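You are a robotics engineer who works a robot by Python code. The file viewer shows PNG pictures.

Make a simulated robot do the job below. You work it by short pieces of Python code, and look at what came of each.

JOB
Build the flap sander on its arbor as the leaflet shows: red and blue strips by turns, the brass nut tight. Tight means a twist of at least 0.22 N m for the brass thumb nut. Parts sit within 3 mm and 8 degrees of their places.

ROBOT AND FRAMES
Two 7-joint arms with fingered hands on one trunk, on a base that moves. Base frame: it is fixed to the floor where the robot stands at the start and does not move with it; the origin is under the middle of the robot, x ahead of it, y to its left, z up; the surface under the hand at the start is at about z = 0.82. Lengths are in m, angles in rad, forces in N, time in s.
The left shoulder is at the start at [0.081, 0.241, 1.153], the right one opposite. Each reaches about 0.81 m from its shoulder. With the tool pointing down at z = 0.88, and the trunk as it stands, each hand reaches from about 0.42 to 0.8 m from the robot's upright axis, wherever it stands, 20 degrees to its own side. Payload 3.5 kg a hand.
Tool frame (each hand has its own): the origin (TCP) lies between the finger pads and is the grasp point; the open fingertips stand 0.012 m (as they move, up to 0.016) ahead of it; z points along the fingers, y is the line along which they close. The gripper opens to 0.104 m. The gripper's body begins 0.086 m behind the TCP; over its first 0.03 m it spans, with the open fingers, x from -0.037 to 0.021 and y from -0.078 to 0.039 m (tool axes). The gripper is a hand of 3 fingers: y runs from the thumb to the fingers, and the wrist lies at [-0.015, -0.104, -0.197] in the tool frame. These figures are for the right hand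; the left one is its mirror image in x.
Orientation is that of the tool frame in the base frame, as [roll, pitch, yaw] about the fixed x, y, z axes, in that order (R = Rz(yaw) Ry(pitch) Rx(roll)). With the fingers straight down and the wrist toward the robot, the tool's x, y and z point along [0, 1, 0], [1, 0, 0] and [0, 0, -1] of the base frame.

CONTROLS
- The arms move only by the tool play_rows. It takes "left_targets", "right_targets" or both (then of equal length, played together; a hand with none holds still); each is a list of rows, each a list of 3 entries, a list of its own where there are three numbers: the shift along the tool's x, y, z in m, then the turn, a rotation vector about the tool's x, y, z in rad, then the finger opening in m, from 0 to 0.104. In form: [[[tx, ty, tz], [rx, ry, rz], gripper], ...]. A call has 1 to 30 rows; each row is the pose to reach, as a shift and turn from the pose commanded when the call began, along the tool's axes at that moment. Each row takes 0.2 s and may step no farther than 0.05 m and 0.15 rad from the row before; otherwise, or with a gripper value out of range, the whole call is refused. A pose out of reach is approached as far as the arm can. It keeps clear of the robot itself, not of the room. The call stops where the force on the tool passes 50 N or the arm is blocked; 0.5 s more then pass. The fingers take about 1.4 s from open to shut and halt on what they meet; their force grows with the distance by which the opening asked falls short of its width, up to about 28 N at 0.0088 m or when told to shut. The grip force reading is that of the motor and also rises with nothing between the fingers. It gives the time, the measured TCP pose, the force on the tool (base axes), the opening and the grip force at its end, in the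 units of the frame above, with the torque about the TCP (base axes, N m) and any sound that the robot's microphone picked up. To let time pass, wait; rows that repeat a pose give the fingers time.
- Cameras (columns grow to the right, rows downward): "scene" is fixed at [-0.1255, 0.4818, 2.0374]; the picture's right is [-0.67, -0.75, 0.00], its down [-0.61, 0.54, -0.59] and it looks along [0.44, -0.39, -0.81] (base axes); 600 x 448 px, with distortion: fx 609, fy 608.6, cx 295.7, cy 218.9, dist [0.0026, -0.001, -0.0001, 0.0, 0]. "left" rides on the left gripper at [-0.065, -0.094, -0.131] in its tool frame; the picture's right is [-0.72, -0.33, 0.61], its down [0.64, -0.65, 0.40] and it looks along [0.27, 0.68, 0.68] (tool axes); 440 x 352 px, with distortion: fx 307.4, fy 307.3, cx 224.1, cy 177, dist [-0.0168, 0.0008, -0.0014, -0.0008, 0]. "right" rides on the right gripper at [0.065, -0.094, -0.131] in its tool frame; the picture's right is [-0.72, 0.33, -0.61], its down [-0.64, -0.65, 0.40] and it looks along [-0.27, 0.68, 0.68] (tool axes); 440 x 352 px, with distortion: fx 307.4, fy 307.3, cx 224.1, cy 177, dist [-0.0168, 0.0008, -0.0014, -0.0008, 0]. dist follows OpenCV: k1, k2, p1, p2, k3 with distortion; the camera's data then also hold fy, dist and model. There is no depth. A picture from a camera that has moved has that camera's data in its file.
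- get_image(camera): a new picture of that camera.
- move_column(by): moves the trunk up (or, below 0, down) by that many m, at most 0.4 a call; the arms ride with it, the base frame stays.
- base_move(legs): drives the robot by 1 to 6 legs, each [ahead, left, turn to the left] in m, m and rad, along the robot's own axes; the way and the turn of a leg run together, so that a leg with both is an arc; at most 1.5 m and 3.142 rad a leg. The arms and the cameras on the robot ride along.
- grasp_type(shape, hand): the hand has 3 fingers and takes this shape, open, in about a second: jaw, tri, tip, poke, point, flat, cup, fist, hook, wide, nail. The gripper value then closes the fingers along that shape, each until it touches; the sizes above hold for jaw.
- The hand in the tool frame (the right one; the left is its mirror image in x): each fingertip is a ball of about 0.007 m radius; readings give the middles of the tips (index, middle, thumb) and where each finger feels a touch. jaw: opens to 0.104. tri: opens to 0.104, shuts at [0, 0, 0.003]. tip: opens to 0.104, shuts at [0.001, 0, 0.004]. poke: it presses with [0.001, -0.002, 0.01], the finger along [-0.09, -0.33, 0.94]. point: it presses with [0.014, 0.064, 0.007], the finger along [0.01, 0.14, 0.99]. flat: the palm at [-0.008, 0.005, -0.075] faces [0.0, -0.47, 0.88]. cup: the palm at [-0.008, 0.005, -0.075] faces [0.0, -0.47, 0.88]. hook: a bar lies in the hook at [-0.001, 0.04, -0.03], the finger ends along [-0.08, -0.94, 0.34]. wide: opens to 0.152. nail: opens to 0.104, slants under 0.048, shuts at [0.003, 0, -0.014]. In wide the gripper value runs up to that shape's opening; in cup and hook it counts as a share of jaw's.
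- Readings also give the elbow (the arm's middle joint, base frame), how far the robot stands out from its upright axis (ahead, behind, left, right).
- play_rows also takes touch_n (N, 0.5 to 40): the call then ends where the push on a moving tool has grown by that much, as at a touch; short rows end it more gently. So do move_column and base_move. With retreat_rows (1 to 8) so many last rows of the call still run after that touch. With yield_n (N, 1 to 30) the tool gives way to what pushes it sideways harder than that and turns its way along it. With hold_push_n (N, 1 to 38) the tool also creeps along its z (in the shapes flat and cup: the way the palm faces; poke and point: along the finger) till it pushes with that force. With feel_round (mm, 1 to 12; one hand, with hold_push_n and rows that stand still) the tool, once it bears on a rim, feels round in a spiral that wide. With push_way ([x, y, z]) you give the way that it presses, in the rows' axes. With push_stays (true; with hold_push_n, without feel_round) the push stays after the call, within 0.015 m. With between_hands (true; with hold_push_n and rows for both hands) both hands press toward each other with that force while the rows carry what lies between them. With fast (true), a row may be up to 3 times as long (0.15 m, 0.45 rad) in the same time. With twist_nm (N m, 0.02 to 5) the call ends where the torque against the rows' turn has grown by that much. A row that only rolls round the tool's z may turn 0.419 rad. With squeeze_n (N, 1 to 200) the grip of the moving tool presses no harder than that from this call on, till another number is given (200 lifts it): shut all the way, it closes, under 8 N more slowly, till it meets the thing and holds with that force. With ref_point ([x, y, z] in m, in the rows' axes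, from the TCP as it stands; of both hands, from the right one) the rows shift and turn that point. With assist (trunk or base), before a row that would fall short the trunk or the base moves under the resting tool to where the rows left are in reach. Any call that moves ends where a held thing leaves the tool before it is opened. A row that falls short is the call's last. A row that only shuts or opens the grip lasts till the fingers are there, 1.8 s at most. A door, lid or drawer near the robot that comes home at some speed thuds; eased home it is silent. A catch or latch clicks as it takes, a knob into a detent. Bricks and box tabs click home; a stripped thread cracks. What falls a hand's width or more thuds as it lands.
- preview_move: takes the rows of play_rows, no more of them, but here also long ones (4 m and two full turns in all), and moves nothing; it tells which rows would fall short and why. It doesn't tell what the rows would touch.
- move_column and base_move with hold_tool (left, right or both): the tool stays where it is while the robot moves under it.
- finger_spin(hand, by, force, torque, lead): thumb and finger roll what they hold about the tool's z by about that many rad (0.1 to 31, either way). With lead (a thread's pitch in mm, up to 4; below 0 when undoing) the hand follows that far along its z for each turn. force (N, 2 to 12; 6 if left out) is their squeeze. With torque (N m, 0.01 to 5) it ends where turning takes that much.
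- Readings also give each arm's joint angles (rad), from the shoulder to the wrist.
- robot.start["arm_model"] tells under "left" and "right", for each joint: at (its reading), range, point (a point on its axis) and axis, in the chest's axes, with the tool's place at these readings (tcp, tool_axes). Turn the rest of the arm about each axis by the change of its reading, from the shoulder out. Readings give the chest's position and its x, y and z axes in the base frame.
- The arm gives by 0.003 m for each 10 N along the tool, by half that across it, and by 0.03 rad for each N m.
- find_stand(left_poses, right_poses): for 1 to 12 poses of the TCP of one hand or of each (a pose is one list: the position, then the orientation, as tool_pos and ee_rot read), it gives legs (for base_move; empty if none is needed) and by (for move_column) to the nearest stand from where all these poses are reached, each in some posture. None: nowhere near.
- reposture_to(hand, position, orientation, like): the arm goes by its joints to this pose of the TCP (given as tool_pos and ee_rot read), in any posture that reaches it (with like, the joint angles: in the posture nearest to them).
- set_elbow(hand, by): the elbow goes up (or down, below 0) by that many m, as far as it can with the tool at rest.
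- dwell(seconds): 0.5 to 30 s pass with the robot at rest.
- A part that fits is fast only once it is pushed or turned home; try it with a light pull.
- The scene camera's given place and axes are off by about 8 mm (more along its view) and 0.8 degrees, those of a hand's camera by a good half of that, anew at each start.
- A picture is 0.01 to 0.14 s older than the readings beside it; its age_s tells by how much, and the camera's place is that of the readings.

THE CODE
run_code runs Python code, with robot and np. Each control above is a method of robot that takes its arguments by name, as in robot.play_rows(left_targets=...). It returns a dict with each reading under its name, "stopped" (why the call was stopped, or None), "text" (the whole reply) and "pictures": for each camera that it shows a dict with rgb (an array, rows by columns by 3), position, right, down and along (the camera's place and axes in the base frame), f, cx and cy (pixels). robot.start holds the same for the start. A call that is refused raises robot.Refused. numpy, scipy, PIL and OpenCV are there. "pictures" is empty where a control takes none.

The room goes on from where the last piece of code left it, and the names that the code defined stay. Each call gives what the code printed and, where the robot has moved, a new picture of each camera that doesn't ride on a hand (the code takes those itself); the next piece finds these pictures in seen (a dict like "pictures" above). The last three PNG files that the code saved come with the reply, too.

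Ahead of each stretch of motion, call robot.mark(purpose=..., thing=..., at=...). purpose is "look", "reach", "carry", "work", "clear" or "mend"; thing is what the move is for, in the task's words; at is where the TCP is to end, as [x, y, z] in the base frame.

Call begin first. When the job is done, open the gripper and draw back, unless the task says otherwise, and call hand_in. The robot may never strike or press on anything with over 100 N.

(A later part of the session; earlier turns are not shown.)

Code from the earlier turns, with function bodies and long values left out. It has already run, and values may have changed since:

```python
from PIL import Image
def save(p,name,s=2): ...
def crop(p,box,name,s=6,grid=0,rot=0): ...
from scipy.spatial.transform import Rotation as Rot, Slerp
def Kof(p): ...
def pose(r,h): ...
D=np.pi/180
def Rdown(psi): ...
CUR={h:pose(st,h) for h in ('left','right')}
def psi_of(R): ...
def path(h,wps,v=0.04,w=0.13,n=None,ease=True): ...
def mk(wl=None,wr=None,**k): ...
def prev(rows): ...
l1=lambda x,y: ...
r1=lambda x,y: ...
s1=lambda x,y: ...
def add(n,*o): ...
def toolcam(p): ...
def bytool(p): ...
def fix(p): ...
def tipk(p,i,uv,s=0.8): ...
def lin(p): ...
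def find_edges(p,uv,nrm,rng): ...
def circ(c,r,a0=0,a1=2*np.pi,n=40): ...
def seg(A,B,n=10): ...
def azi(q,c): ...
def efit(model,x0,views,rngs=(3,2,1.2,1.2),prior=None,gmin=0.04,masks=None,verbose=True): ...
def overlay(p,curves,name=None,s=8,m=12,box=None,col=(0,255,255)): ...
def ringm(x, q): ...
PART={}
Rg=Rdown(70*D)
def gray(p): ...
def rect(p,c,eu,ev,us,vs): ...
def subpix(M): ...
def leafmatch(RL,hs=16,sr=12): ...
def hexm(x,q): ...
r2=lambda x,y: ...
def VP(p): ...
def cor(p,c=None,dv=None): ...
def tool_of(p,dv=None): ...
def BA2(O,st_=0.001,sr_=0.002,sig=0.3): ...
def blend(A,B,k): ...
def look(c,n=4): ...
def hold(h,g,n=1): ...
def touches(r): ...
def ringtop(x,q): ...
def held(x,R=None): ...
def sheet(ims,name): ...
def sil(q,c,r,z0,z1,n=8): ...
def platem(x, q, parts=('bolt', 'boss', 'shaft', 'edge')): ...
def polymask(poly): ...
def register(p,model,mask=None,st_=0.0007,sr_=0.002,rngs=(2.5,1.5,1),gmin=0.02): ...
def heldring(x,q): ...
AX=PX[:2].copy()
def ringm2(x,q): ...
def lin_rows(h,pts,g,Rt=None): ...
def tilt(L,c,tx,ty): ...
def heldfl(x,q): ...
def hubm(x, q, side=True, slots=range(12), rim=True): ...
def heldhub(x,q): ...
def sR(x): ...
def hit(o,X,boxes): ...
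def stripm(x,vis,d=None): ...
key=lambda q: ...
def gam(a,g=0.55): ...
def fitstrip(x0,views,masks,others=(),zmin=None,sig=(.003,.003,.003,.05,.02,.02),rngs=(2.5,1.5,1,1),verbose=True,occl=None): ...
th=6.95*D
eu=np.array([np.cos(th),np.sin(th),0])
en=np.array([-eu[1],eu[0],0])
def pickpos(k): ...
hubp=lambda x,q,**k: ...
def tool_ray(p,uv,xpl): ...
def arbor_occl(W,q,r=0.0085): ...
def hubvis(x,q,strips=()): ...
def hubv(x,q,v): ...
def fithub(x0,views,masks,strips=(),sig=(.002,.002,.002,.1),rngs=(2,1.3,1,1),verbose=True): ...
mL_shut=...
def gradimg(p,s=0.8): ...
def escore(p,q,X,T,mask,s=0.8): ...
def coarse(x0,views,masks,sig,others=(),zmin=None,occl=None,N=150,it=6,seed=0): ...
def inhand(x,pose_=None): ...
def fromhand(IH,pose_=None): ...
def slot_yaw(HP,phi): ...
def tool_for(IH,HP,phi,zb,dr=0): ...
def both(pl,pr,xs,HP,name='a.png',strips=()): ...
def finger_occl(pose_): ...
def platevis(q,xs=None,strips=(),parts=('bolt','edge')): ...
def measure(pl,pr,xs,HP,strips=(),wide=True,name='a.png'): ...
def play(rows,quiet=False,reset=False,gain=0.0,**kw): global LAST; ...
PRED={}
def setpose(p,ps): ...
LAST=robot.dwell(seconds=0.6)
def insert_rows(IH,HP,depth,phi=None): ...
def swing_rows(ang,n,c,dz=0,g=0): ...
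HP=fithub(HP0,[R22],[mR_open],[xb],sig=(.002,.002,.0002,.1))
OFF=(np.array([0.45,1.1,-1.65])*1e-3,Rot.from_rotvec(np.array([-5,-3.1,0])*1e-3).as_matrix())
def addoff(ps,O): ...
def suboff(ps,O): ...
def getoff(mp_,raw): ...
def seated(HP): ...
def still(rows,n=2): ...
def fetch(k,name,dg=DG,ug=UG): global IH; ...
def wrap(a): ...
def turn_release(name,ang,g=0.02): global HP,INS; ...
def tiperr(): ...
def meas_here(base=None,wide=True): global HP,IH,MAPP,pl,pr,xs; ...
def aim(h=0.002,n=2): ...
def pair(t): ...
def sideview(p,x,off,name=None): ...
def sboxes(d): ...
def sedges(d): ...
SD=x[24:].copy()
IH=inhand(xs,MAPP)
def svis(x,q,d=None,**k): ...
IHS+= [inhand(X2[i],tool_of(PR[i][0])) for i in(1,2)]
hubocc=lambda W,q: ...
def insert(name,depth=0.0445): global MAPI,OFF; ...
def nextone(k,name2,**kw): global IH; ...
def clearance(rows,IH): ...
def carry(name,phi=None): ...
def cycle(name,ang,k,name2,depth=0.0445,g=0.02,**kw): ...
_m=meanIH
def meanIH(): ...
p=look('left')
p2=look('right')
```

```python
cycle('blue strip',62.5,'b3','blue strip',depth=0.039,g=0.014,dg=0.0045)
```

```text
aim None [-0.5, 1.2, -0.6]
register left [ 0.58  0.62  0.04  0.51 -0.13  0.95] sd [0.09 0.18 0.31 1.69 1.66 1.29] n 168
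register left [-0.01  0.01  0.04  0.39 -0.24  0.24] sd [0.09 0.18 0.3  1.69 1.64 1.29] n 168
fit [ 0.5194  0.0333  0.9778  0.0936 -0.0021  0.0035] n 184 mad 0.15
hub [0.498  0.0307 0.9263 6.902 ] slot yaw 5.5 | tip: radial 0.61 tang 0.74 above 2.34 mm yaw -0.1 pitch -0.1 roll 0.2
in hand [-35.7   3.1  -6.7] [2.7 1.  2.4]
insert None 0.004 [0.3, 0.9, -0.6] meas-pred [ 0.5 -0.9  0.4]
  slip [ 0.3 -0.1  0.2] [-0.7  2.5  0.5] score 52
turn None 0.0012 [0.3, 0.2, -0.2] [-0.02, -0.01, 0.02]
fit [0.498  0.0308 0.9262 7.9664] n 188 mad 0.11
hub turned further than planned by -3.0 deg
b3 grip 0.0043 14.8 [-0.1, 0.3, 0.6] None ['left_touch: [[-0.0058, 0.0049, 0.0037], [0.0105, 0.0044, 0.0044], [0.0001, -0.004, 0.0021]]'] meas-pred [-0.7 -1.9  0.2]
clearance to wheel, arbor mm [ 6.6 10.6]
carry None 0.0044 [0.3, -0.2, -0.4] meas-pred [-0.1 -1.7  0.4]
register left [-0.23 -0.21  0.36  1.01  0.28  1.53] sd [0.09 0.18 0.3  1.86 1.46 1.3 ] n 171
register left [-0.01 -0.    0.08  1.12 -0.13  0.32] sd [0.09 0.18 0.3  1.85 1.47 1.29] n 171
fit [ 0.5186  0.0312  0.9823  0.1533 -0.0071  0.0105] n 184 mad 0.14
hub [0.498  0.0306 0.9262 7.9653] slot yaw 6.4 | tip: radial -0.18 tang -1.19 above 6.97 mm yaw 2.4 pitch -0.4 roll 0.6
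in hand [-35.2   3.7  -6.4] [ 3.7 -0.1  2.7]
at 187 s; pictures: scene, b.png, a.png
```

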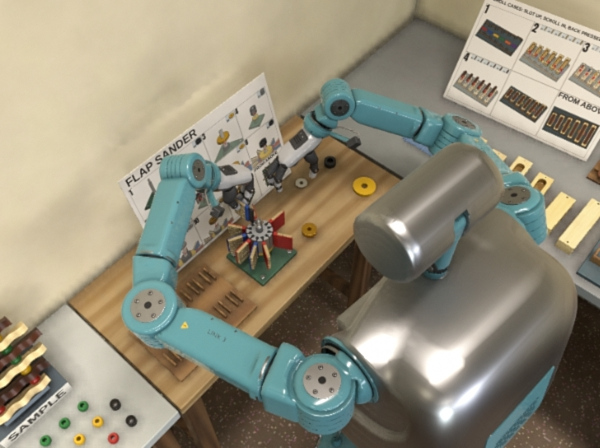

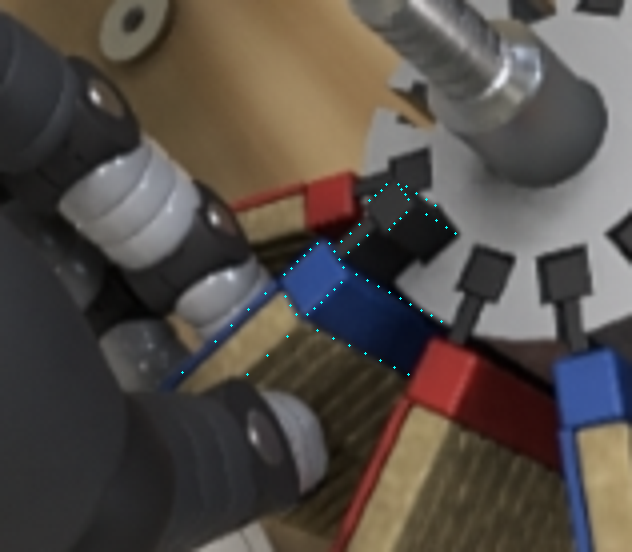

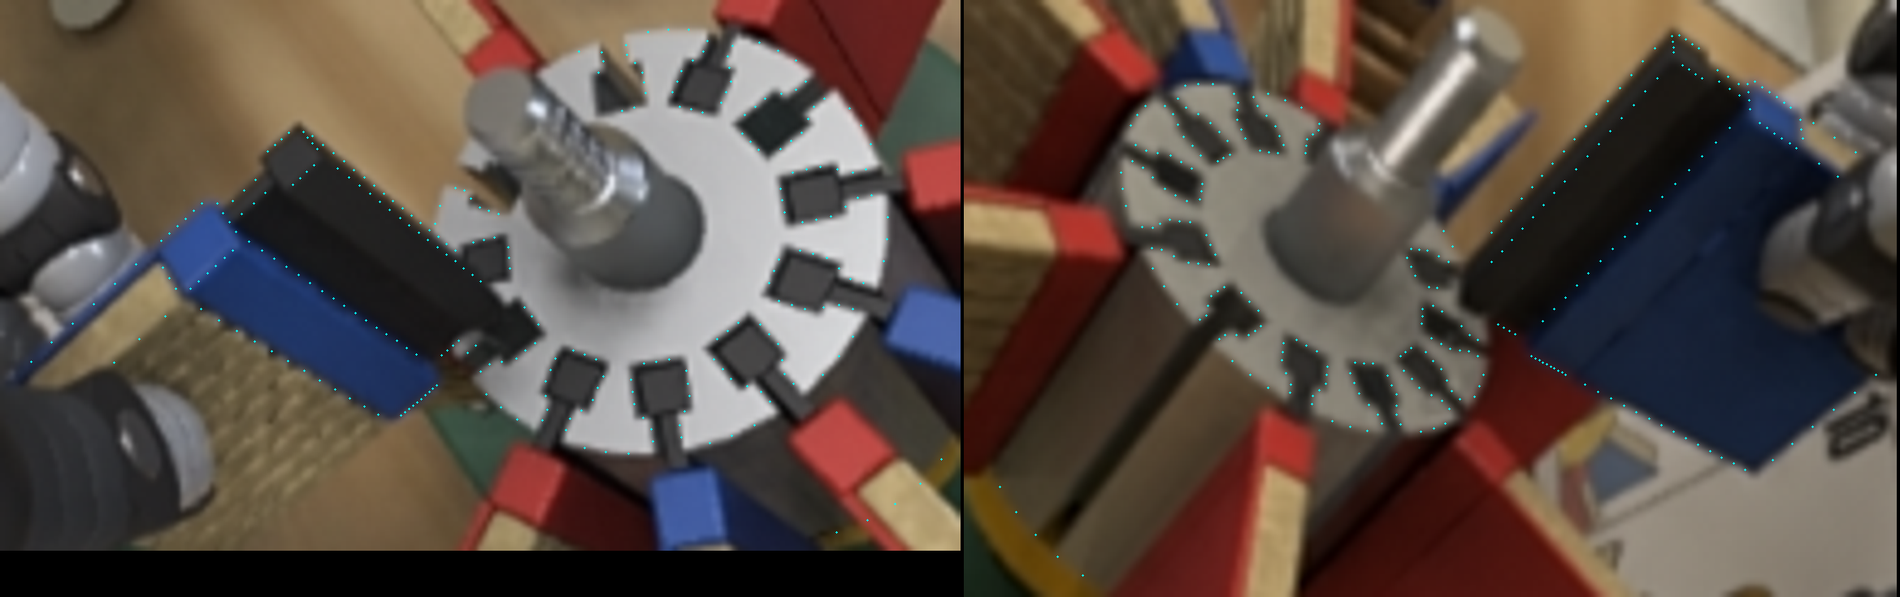

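```python
def meanIH():
    L=IHS[-2:]; return np.mean([a[0] for a in L],0),Rot.from_matrix([a[1] for a in L]).mean().as_matrix()
cycle('blue strip',63,'b4','blue strip',depth=0.039,g=0.014,dg=0.0045)
```

```text
aim None [-0.4, -0.4, 0.5]
register left [-0.23  0.61  0.08  0.09  0.92  0.64] sd [0.09 0.19 0.32 1.83 1.8  1.31] n 167
register left [ 0.03  0.01 -0.    0.1   0.58 -0.02] sd [0.09 0.19 0.32 1.83 1.79 1.31] n 167
fit [0.5189 0.0336 0.9775 0.0998 0.0031 0.0027] n 189 mad 0.13
hub [0.4979 0.0311 0.9262 7.9677] slot yaw 6.5 | tip: radial -0.16 tang 0.32 above 2.21 mm yaw -0.8 pitch 0.2 roll 0.2
in hand [-35.1   3.6  -6.3] [ 3.  -0.   2.8]
insert None 0.0041 [0.1, -1.0, 0.2] meas-pred [-1.5 -0.9  1.5]
  slip [0.5 0.5 0.3] [-1.2  2.8 -0.2] score 52
turn None 0.0038 [0.6, 1.2, -0.6] [0.04, -0.04, -0.01]
fit [0.498  0.0307 0.9262 9.0149] n 187 mad 0.10
hub turned further than planned by -3.4 deg
b4 grip 0.0021 14.7 [0.7, -0.7, -0.1] None ['left_touch: [[-0.0051, 0.0026, 0.0053], [0.0097, 0.0019, 0.0043], [-0.0002, -0.0059, 0.0036]]'] meas-pred [-0.7 -0.7  2.5]
clearance to wheel, arbor mm [ 6.3 10.8]
carry None 0.0022 [0.1, 0.0, -0.4] meas-pred [-1.6 -0.3 -0.5]
register left [-0.58 -0.7  -1.06  0.14  0.9   3.47] sd [0.1  0.19 0.33 1.79 1.82 1.34] n 171
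register left [ 0.03 -0.04 -0.12  0.36  0.24  0.56] sd [0.1  0.19 0.33 1.8  1.82 1.32] n 169
fit [ 0.5185  0.0343  0.9793  0.1106  0.0146 -0.0262] n 194 mad 0.12
hub [0.498  0.0304 0.9262 9.0117] slot yaw 6.3 | tip: radial -1.09 tang 0.33 above 3.96 mm yaw 0.0 pitch 0.8 roll -1.5
in hand [-35.3   1.4  -6.2] [2.9 1.3 0.9]
at 204 s; pictures: scene, b.png, a.png
```

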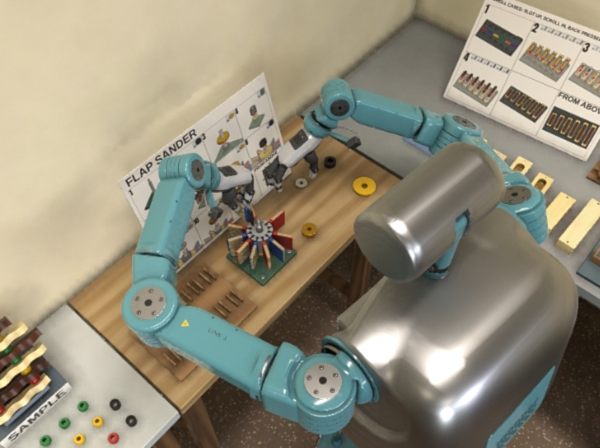

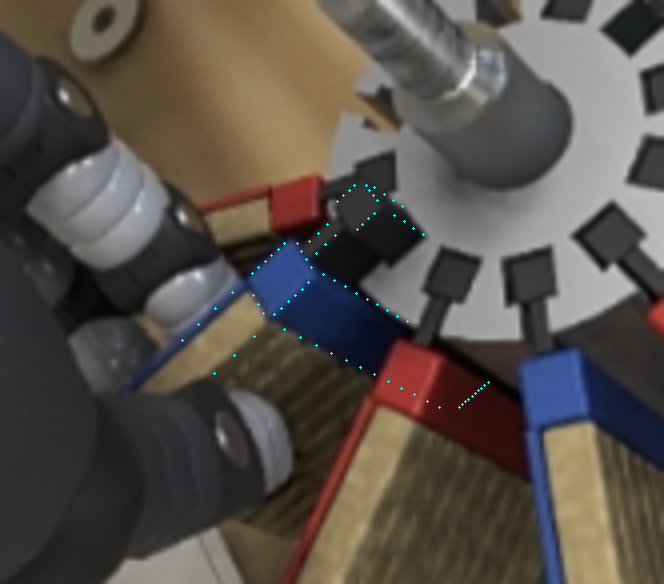

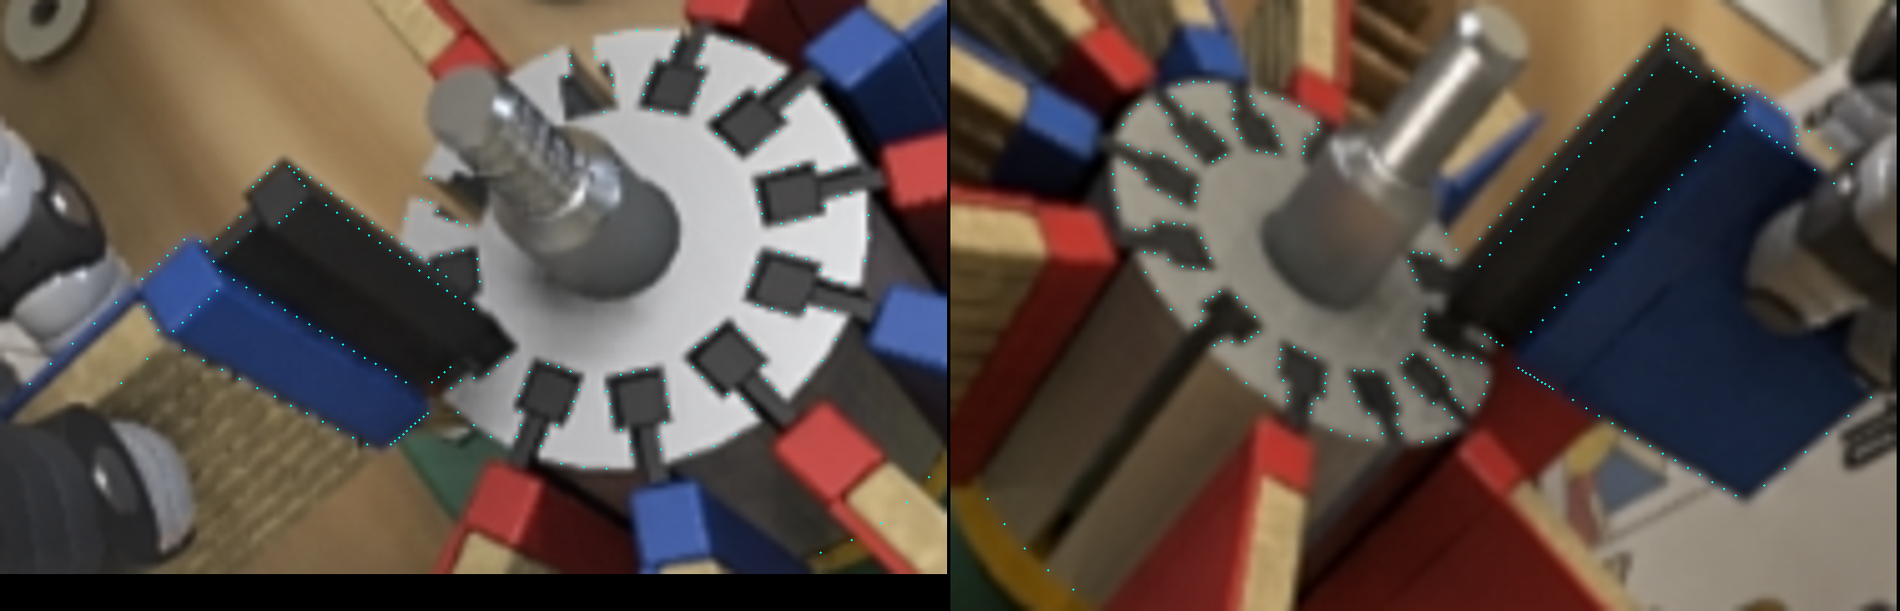

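```python
INS=[slot_yaw(HP,th+a*D) for a in (30,90,150,210,270,330,60,120,180)]
_tr=turn_release
def turn_release(name,ang,g=0.02):
    global INS
    ok=_tr(name,ang,g); INS=[slot_yaw(HP,a) for a in INS]; return ok
def meanIH():
    L=IHS[-3:]; return np.mean([a[0] for a in L],0),Rot.from_matrix([a[1] for a in L]).mean().as_matrix()
cycle('blue strip',63.3,'b5','blue strip',depth=0.039,g=0.014,dg=0.0045)
print(LAST['left_joint angles'],LAST['left_elbow'],LAST['chest position'])
```

```text
insert None 0.0027 [0.0, 0.3, -1.3] meas-pred [-1.  -1.2  1. ]
  slip [ 0.  -0.5  0.3] [-0.1  2.   0.9] score 51
turn None 0.0007 [0.9, 0.8, -0.9] [0.02, -0.04, -0.02]
fit [ 0.4981  0.0306  0.9263 10.0659] n 187 mad 0.09
hub turned further than planned by -3.5 deg
b5 grip 0.0012 15.3 [0.0, -1.2, -0.2] None ['left_touch: [[-0.0073, 0.0039, 0.004], [0.0111, 0.0031, 0.0032], [0.0009, -0.0037, 0.0027]]'] meas-pred [ 0.4 -0.8  1.6]
[1.548, 1.031, -1.553, 1.386, 2.129, -1.182, -1.321] [0.2564, 0.4835, 1.117] [0.0617, 0.0003, 1.1553]
at 216 s; pictures: scene, b.png
```

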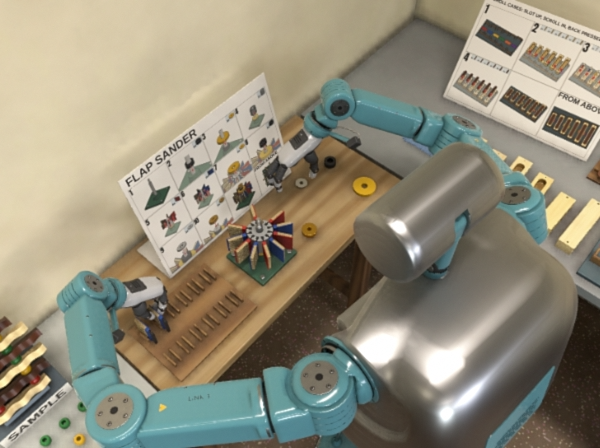

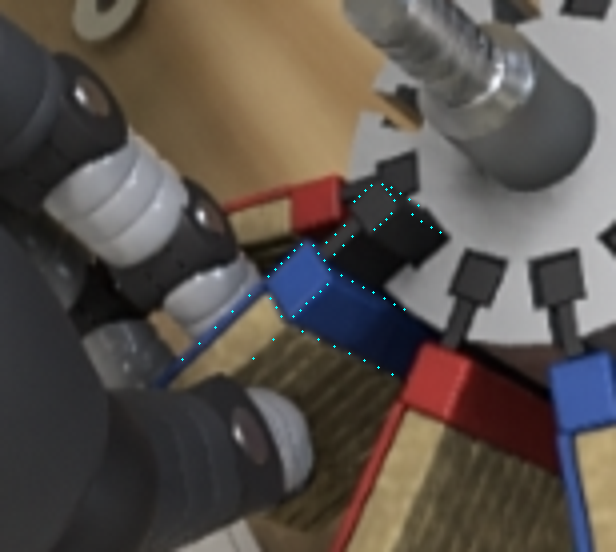

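```python
print(LAST['left_fingertips'])
p=look('left'); crop(p,(170,150,400,340),'a.png',5)
```

```text
[[-0.0058, 0.0092, 0.0031], [0.0111, 0.0071, 0.004], [-0.0004, -0.0093, 0.0026]]
at 216 s; pictures: a.png
```

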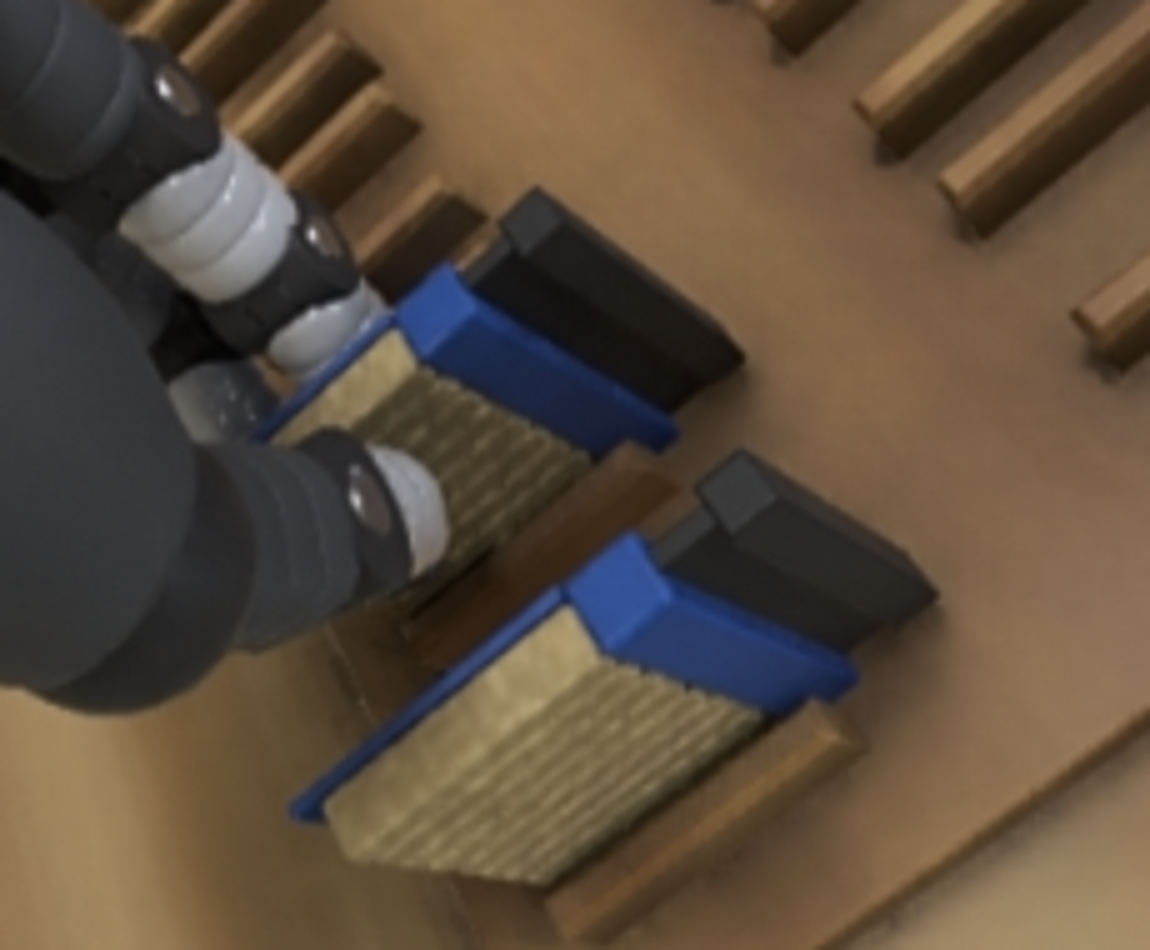

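```python
def nextone(k,name2,**kw):
    global IH
    r=fetch(k,name2,**kw); IH=meanIH()
    if r['stopped'] is None and r['left_width']<0.009 and 'left_touch' in r['text']:
        r=carry(name2)
        if r['stopped'] is None: meas_here()
r=carry('blue strip')
if r['stopped'] is None: meas_here()
```

```text
clearance to wheel, arbor mm [ 7.  11.2]
carry None 0.0008 [-0.5, -0.8, -0.1] meas-pred [ 0.3 -2.5  0. ]
register left [ 0.71 -1.22 -0.02  0.28 -0.35  1.04] sd [0.1  0.18 0.32 1.88 1.79 1.3 ] n 167
register left [-0.01 -0.03 -0.02  0.42 -0.39  0.26] sd [0.1  0.18 0.32 1.87 1.77 1.29] n 168
fit [ 0.52    0.0317  0.9803  0.1241 -0.0083 -0.0043] n 187 mad 0.14
hub [ 0.4981  0.0304  0.9263 10.0654] slot yaw 6.7 | tip: radial 1.17 tang -1.48 above 4.78 mm yaw 0.4 pitch -0.5 roll -0.2
in hand [-35.1   2.8  -5.8] [3.4 0.3 1.7]
at 219 s; pictures: scene, a.png
```

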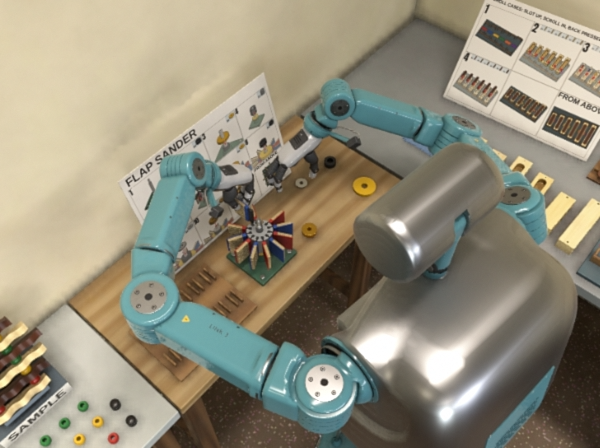

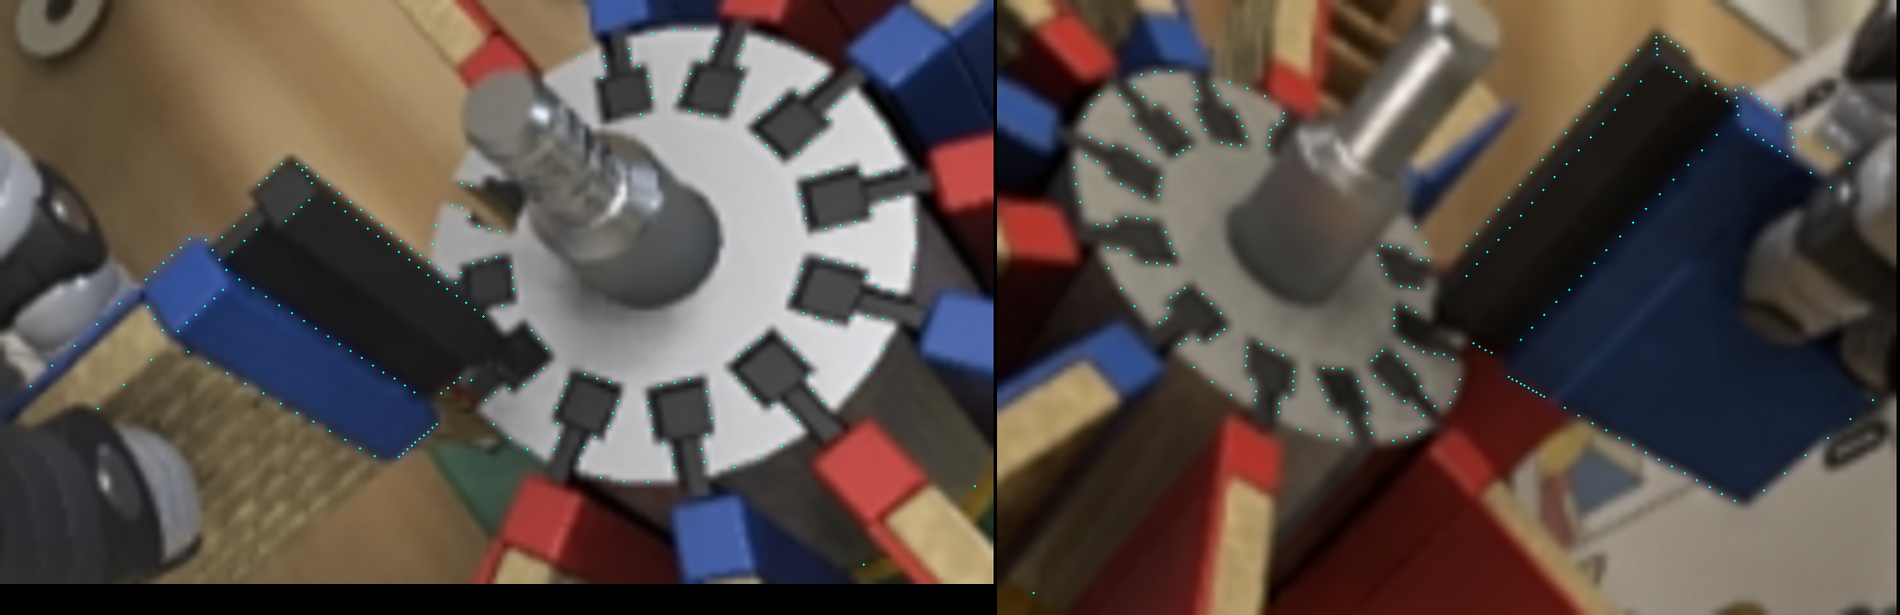

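```python
cycle('blue strip',63.5,'b6','blue strip',depth=0.039,g=0.014,dg=0.0045)
```

```text
aim None [0.1, -0.2, -0.5]
register left [-0.33  0.24  0.05 -0.04  0.63 -0.26] sd [0.09 0.18 0.32 1.86 1.75 1.27] n 164
register left [ 0.02  0.   -0.02 -0.05  0.5  -0.13] sd [0.09 0.18 0.32 1.86 1.73 1.27] n 164
fit [0.5188 0.033  0.9776 0.1135 0.0032 0.0021] n 181 mad 0.13
hub [ 0.4982  0.0302  0.926  10.0664] slot yaw 6.8 | tip: radial -0.43 tang 0.41 above 2.42 mm yaw -0.3 pitch 0.2 roll 0.1
in hand [-35.1   2.9  -5.6] [3.2 0.4 1.8]
insert None 0.0009 [-0.5, -0.3, -1.0] meas-pred [-1.  -1.3  0.9]
  slip [0.1 0.4 0.2] [-1.1  2.4 -0.1] score 52
turn None 0.0009 [-0.1, 1.4, -0.3] [-0.01, -0.03, 0.03]
fit [ 0.498   0.0308  0.9263 11.1733] n 186 mad 0.11
hub turned further than planned by -0.3 deg
b6 grip 0.0039 15.1 [-0.3, 0.3, -0.9] None ['left_touch: [[-0.0059, 0.0061, 0.0043], [0.0097, 0.0047, 0.0037], [-0.0004, -0.0024, 0.0029]]'] meas-pred [-1.  -1.2  1.4]
clearance to wheel, arbor mm [ 7.1 11.4]
carry None 0.0036 [0.3, 0.1, 1.0] meas-pred [-0.7 -1.3  0.6]
register left [-0.    0.38  0.68  0.27  0.57  1.77] sd [0.11 0.18 0.33 1.87 1.86 1.31] n 167
register left [-0.    0.03  0.08  0.44  0.04  0.26] sd [0.11 0.18 0.33 1.87 1.86 1.3 ] n 167
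fit [ 0.519   0.0324  0.9815  0.1936 -0.0071  0.0154] n 184 mad 0.17
hub [ 0.498   0.0306  0.9263 11.1735] slot yaw 10.2 | tip: radial 0.31 tang -1.16 above 6.04 mm yaw 0.9 pitch -0.4 roll 0.9
in hand [-35.3   5.   -5.8] [4.1 0.  2.6]
at 236 s; pictures: scene, b.png, a.png
```

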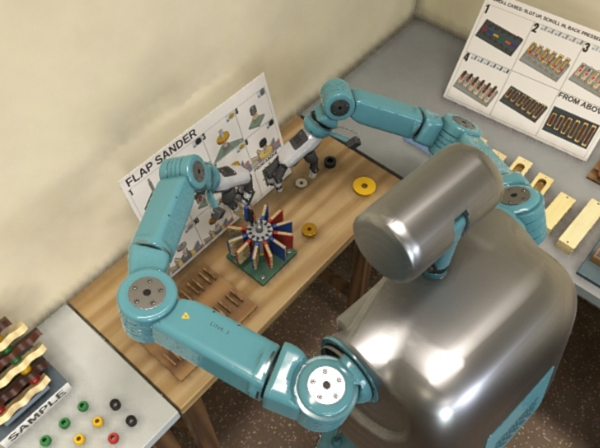

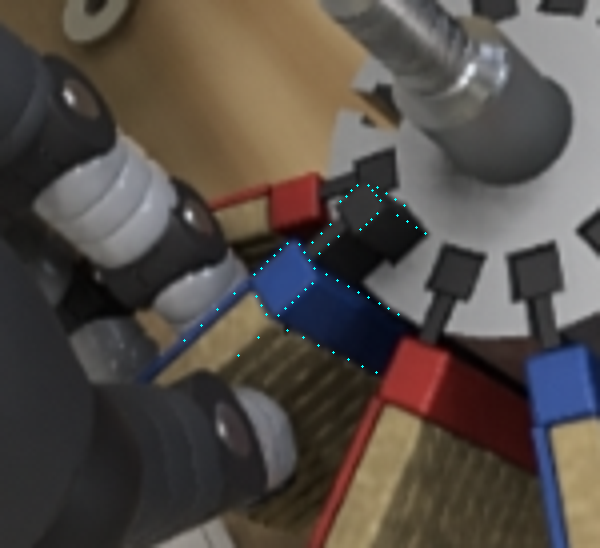

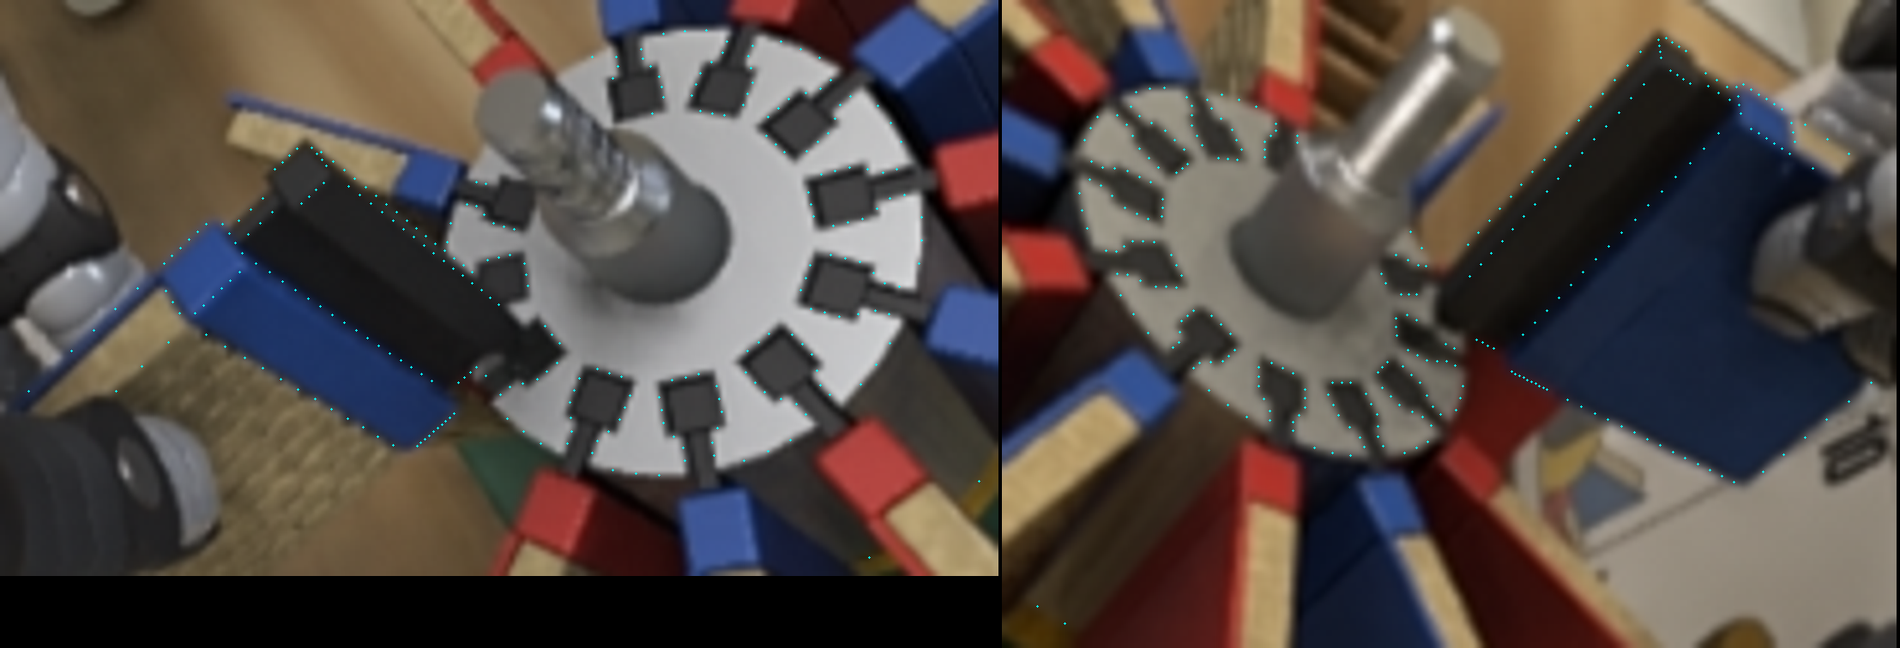

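```python
cycle('blue strip',0,None,None,depth=0.039,g=0.014)
p=look('left');p2=look('right')
sheet([np.array(Image.fromarray(q['rgb']).crop(b).resize((900,900),Image.LANCZOS)) for q,b in ((p,(200,80,440,320)),(p2,(80,0,280,200)))],'a.png')
```

```text
aim None [0.4, -0.1, 0.9]
register left [-0.17 -0.27 -0.14  0.07 -0.04  1.59] sd [0.1  0.19 0.34 1.84 1.84 1.31] n 164
register left [-0.01 -0.01  0.    0.22 -0.37  0.28] sd [0.1  0.19 0.34 1.84 1.84 1.3 ] n 164
fit [ 0.5185  0.0341  0.9778  0.1796 -0.0003 -0.0009] n 183 mad 0.17
hub [ 0.498   0.0306  0.9264 11.1739] slot yaw 10.2 | tip: radial -0.28 tang -0.23 above 2.24 mm yaw 0.1 pitch -0.0 roll -0.1
in hand [-35.3   4.9  -6. ] [4.1 0.  2.5]
insert None 0.0044 [0.5, -1.0, 0.1] meas-pred [-0.2 -2.   2.6]
  slip [0.3 0.7 0. ] [-2.1  3.2 -0.1] score 47
fit [ 0.4984  0.031   0.9264 11.1774] n 186 mad 0.11
hub turned further than planned by 0.2 deg
at 241 s; pictures: scene, b.png, a.png
```

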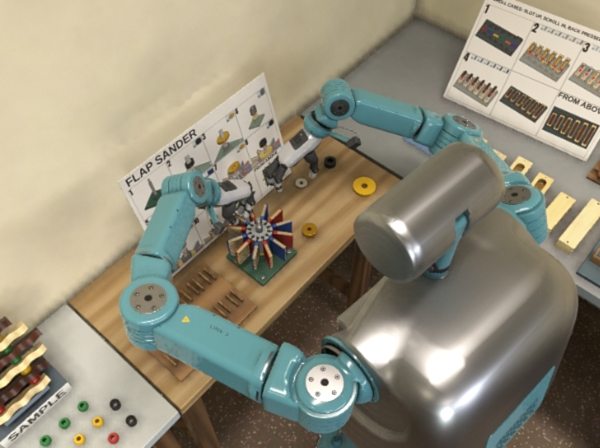

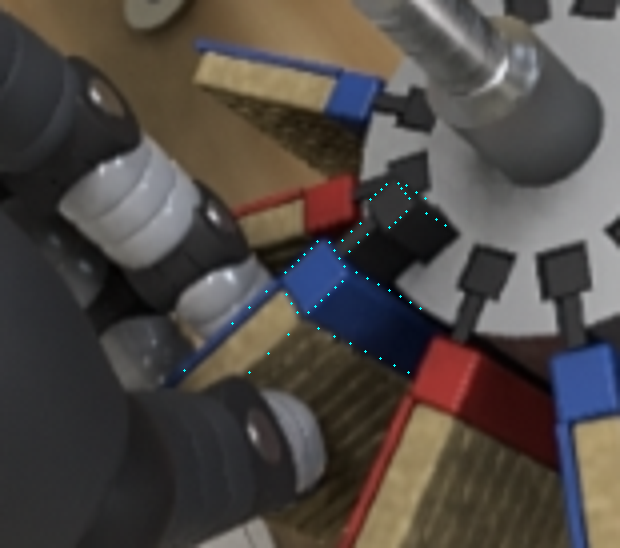

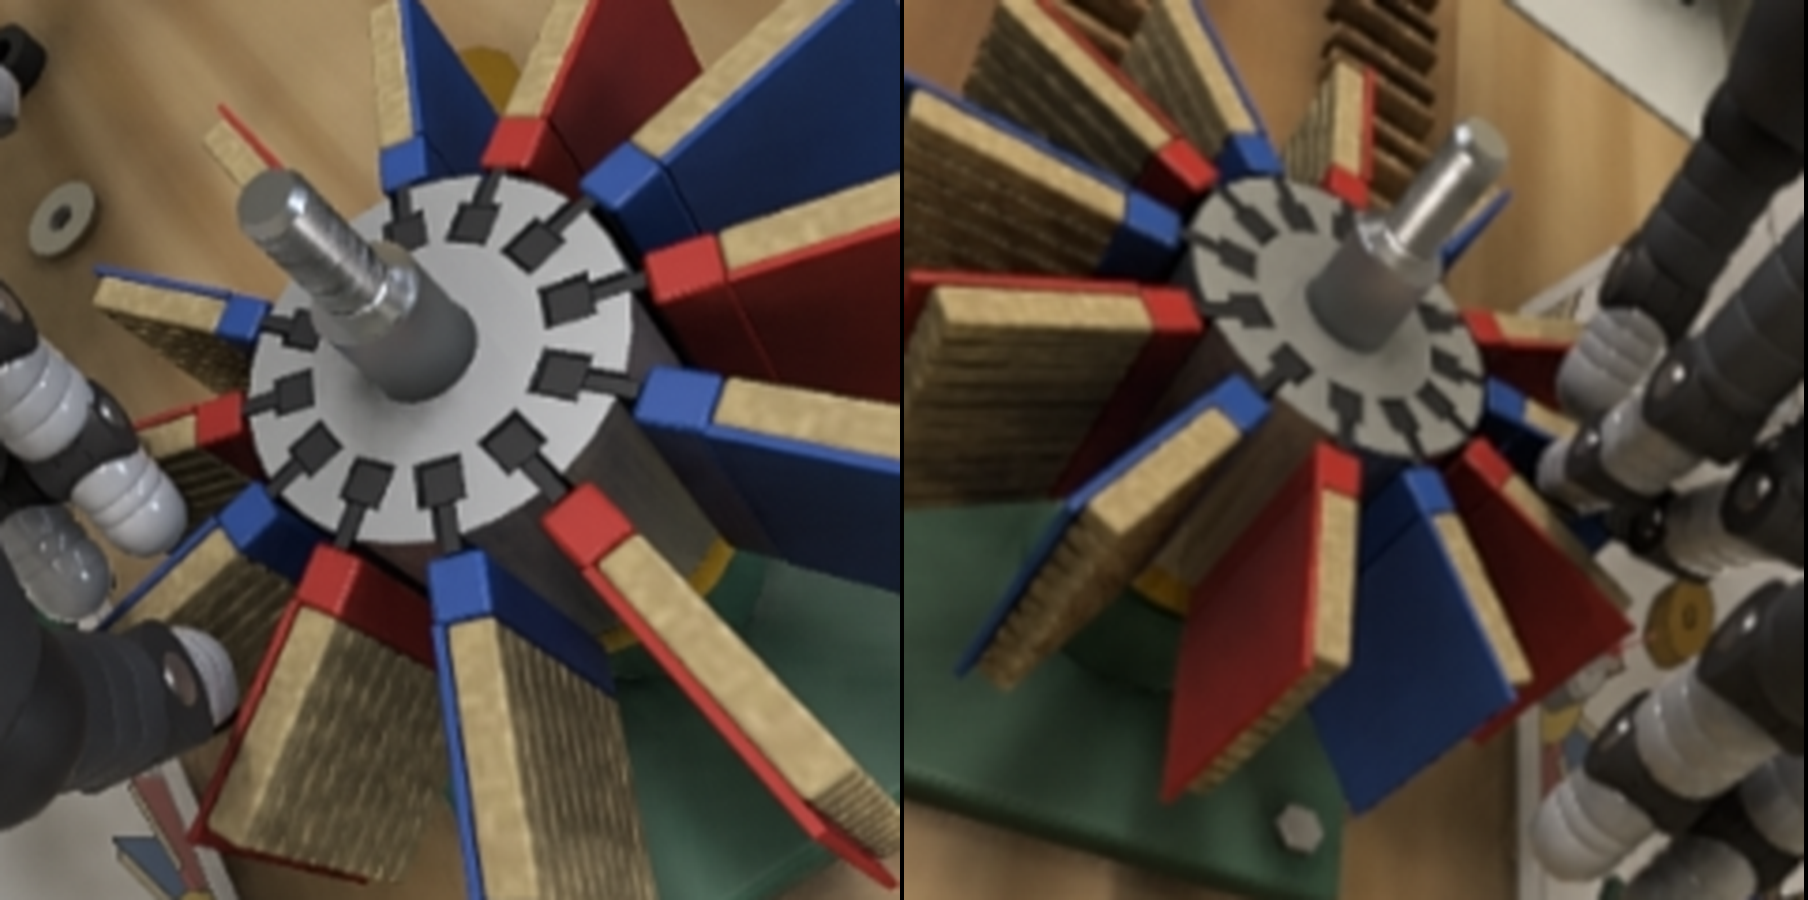

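```python
t,R=CUR['left']; tr_,Rr_=CUR['right']
flB=np.array([0.4783,-0.2952]); tg=np.r_[flB,0.865]+0.0025*Rg[:,0]
robot.mark(purpose='reach',thing='yellow flange',at=[float(tg[0]),float(tg[1]),0.831])
Rw=Rdown(-83*D)
rows=mk([(t+[0,0,0.02],R,0.014),(t+[0,0.03,0.042],Rw,0.014),((0.54,0.18,0.985),Rw,0.014)],[(tr_+[-0.02,-0.08,-0.01],Rg,0.076),(tg+[0,0.012,0.035],Rg,0.076),(tg,Rg,0.076)],v=0.028)
rows={h:still(x,1) for h,x in rows.items()}
prev(rows); r=play(rows)
R30=look('right');L30=look('left');S30=look('scene')
setpose(L30,addoff(CUR['left'],OFF))
register(L30,lambda q:hubv(HP,q,hubvis(HP,q,seated(HP)))+platevis(q,None,seated(HP)),mL_shut,st_=0.0012,rngs=(3,2,1.3,1))
x0=np.r_[flB,0.8282,.029,.0083,.0086]
overlay(R30,ringm2(x0,cor(R30))+ringm(PART['nut'],cor(R30)),'a.png',s=3,box=(0,0,440,352)); save(L30,'b.png',3)
```

```text
every row is in reach
left fingertips at the last pose, as now bent (base frame): [[0.535, 0.164, 0.982], [0.551, 0.166, 0.982], [0.537, 0.194, 0.984]]
right fingertips at the last pose, as now bent (base frame): [[0.485, -0.251, 0.862], [0.501, -0.257, 0.862], [0.461, -0.335, 0.862]]
left meas-pred mm [-0.3 -2.3  1.4] mrad [-2.6 -0.3 -0.2] CUR [0.54  0.18  0.985]
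right meas-pred mm [-0.2  1.6 -0.4] mrad [ 4.7 -0.6  1.5] CUR [ 0.476  -0.2943  0.865 ]
t 243.8 stopped None
  left [0.5397 0.1777 0.9864] psi -83.0 z [ 0.0003 -0.0026 -1.    ] F [1.1, -0.6, 1.1] M [-0.01, 0.01, 0.02] w 0.0134 g 0.1
  right [ 0.4758 -0.2927  0.8646] psi 70.1 z [ 0.0006  0.0047 -1.    ] F [0.3, -0.6, 0.4] M [0.0, 0.01, 0.0] w 0.0763 g 0.0
   left joints allow a turn about the tool's z of: [2.094, -3.84] | right joints allow a turn about the tool's z of: [3.142, -2.618]
register left [ 0.18 -0.37 -0.07 -0.92  0.6   0.1 ] sd [0.27 0.41 0.38 1.64 1.25 1.57] n 221
at 244 s; pictures: scene, a.png, b.png
```

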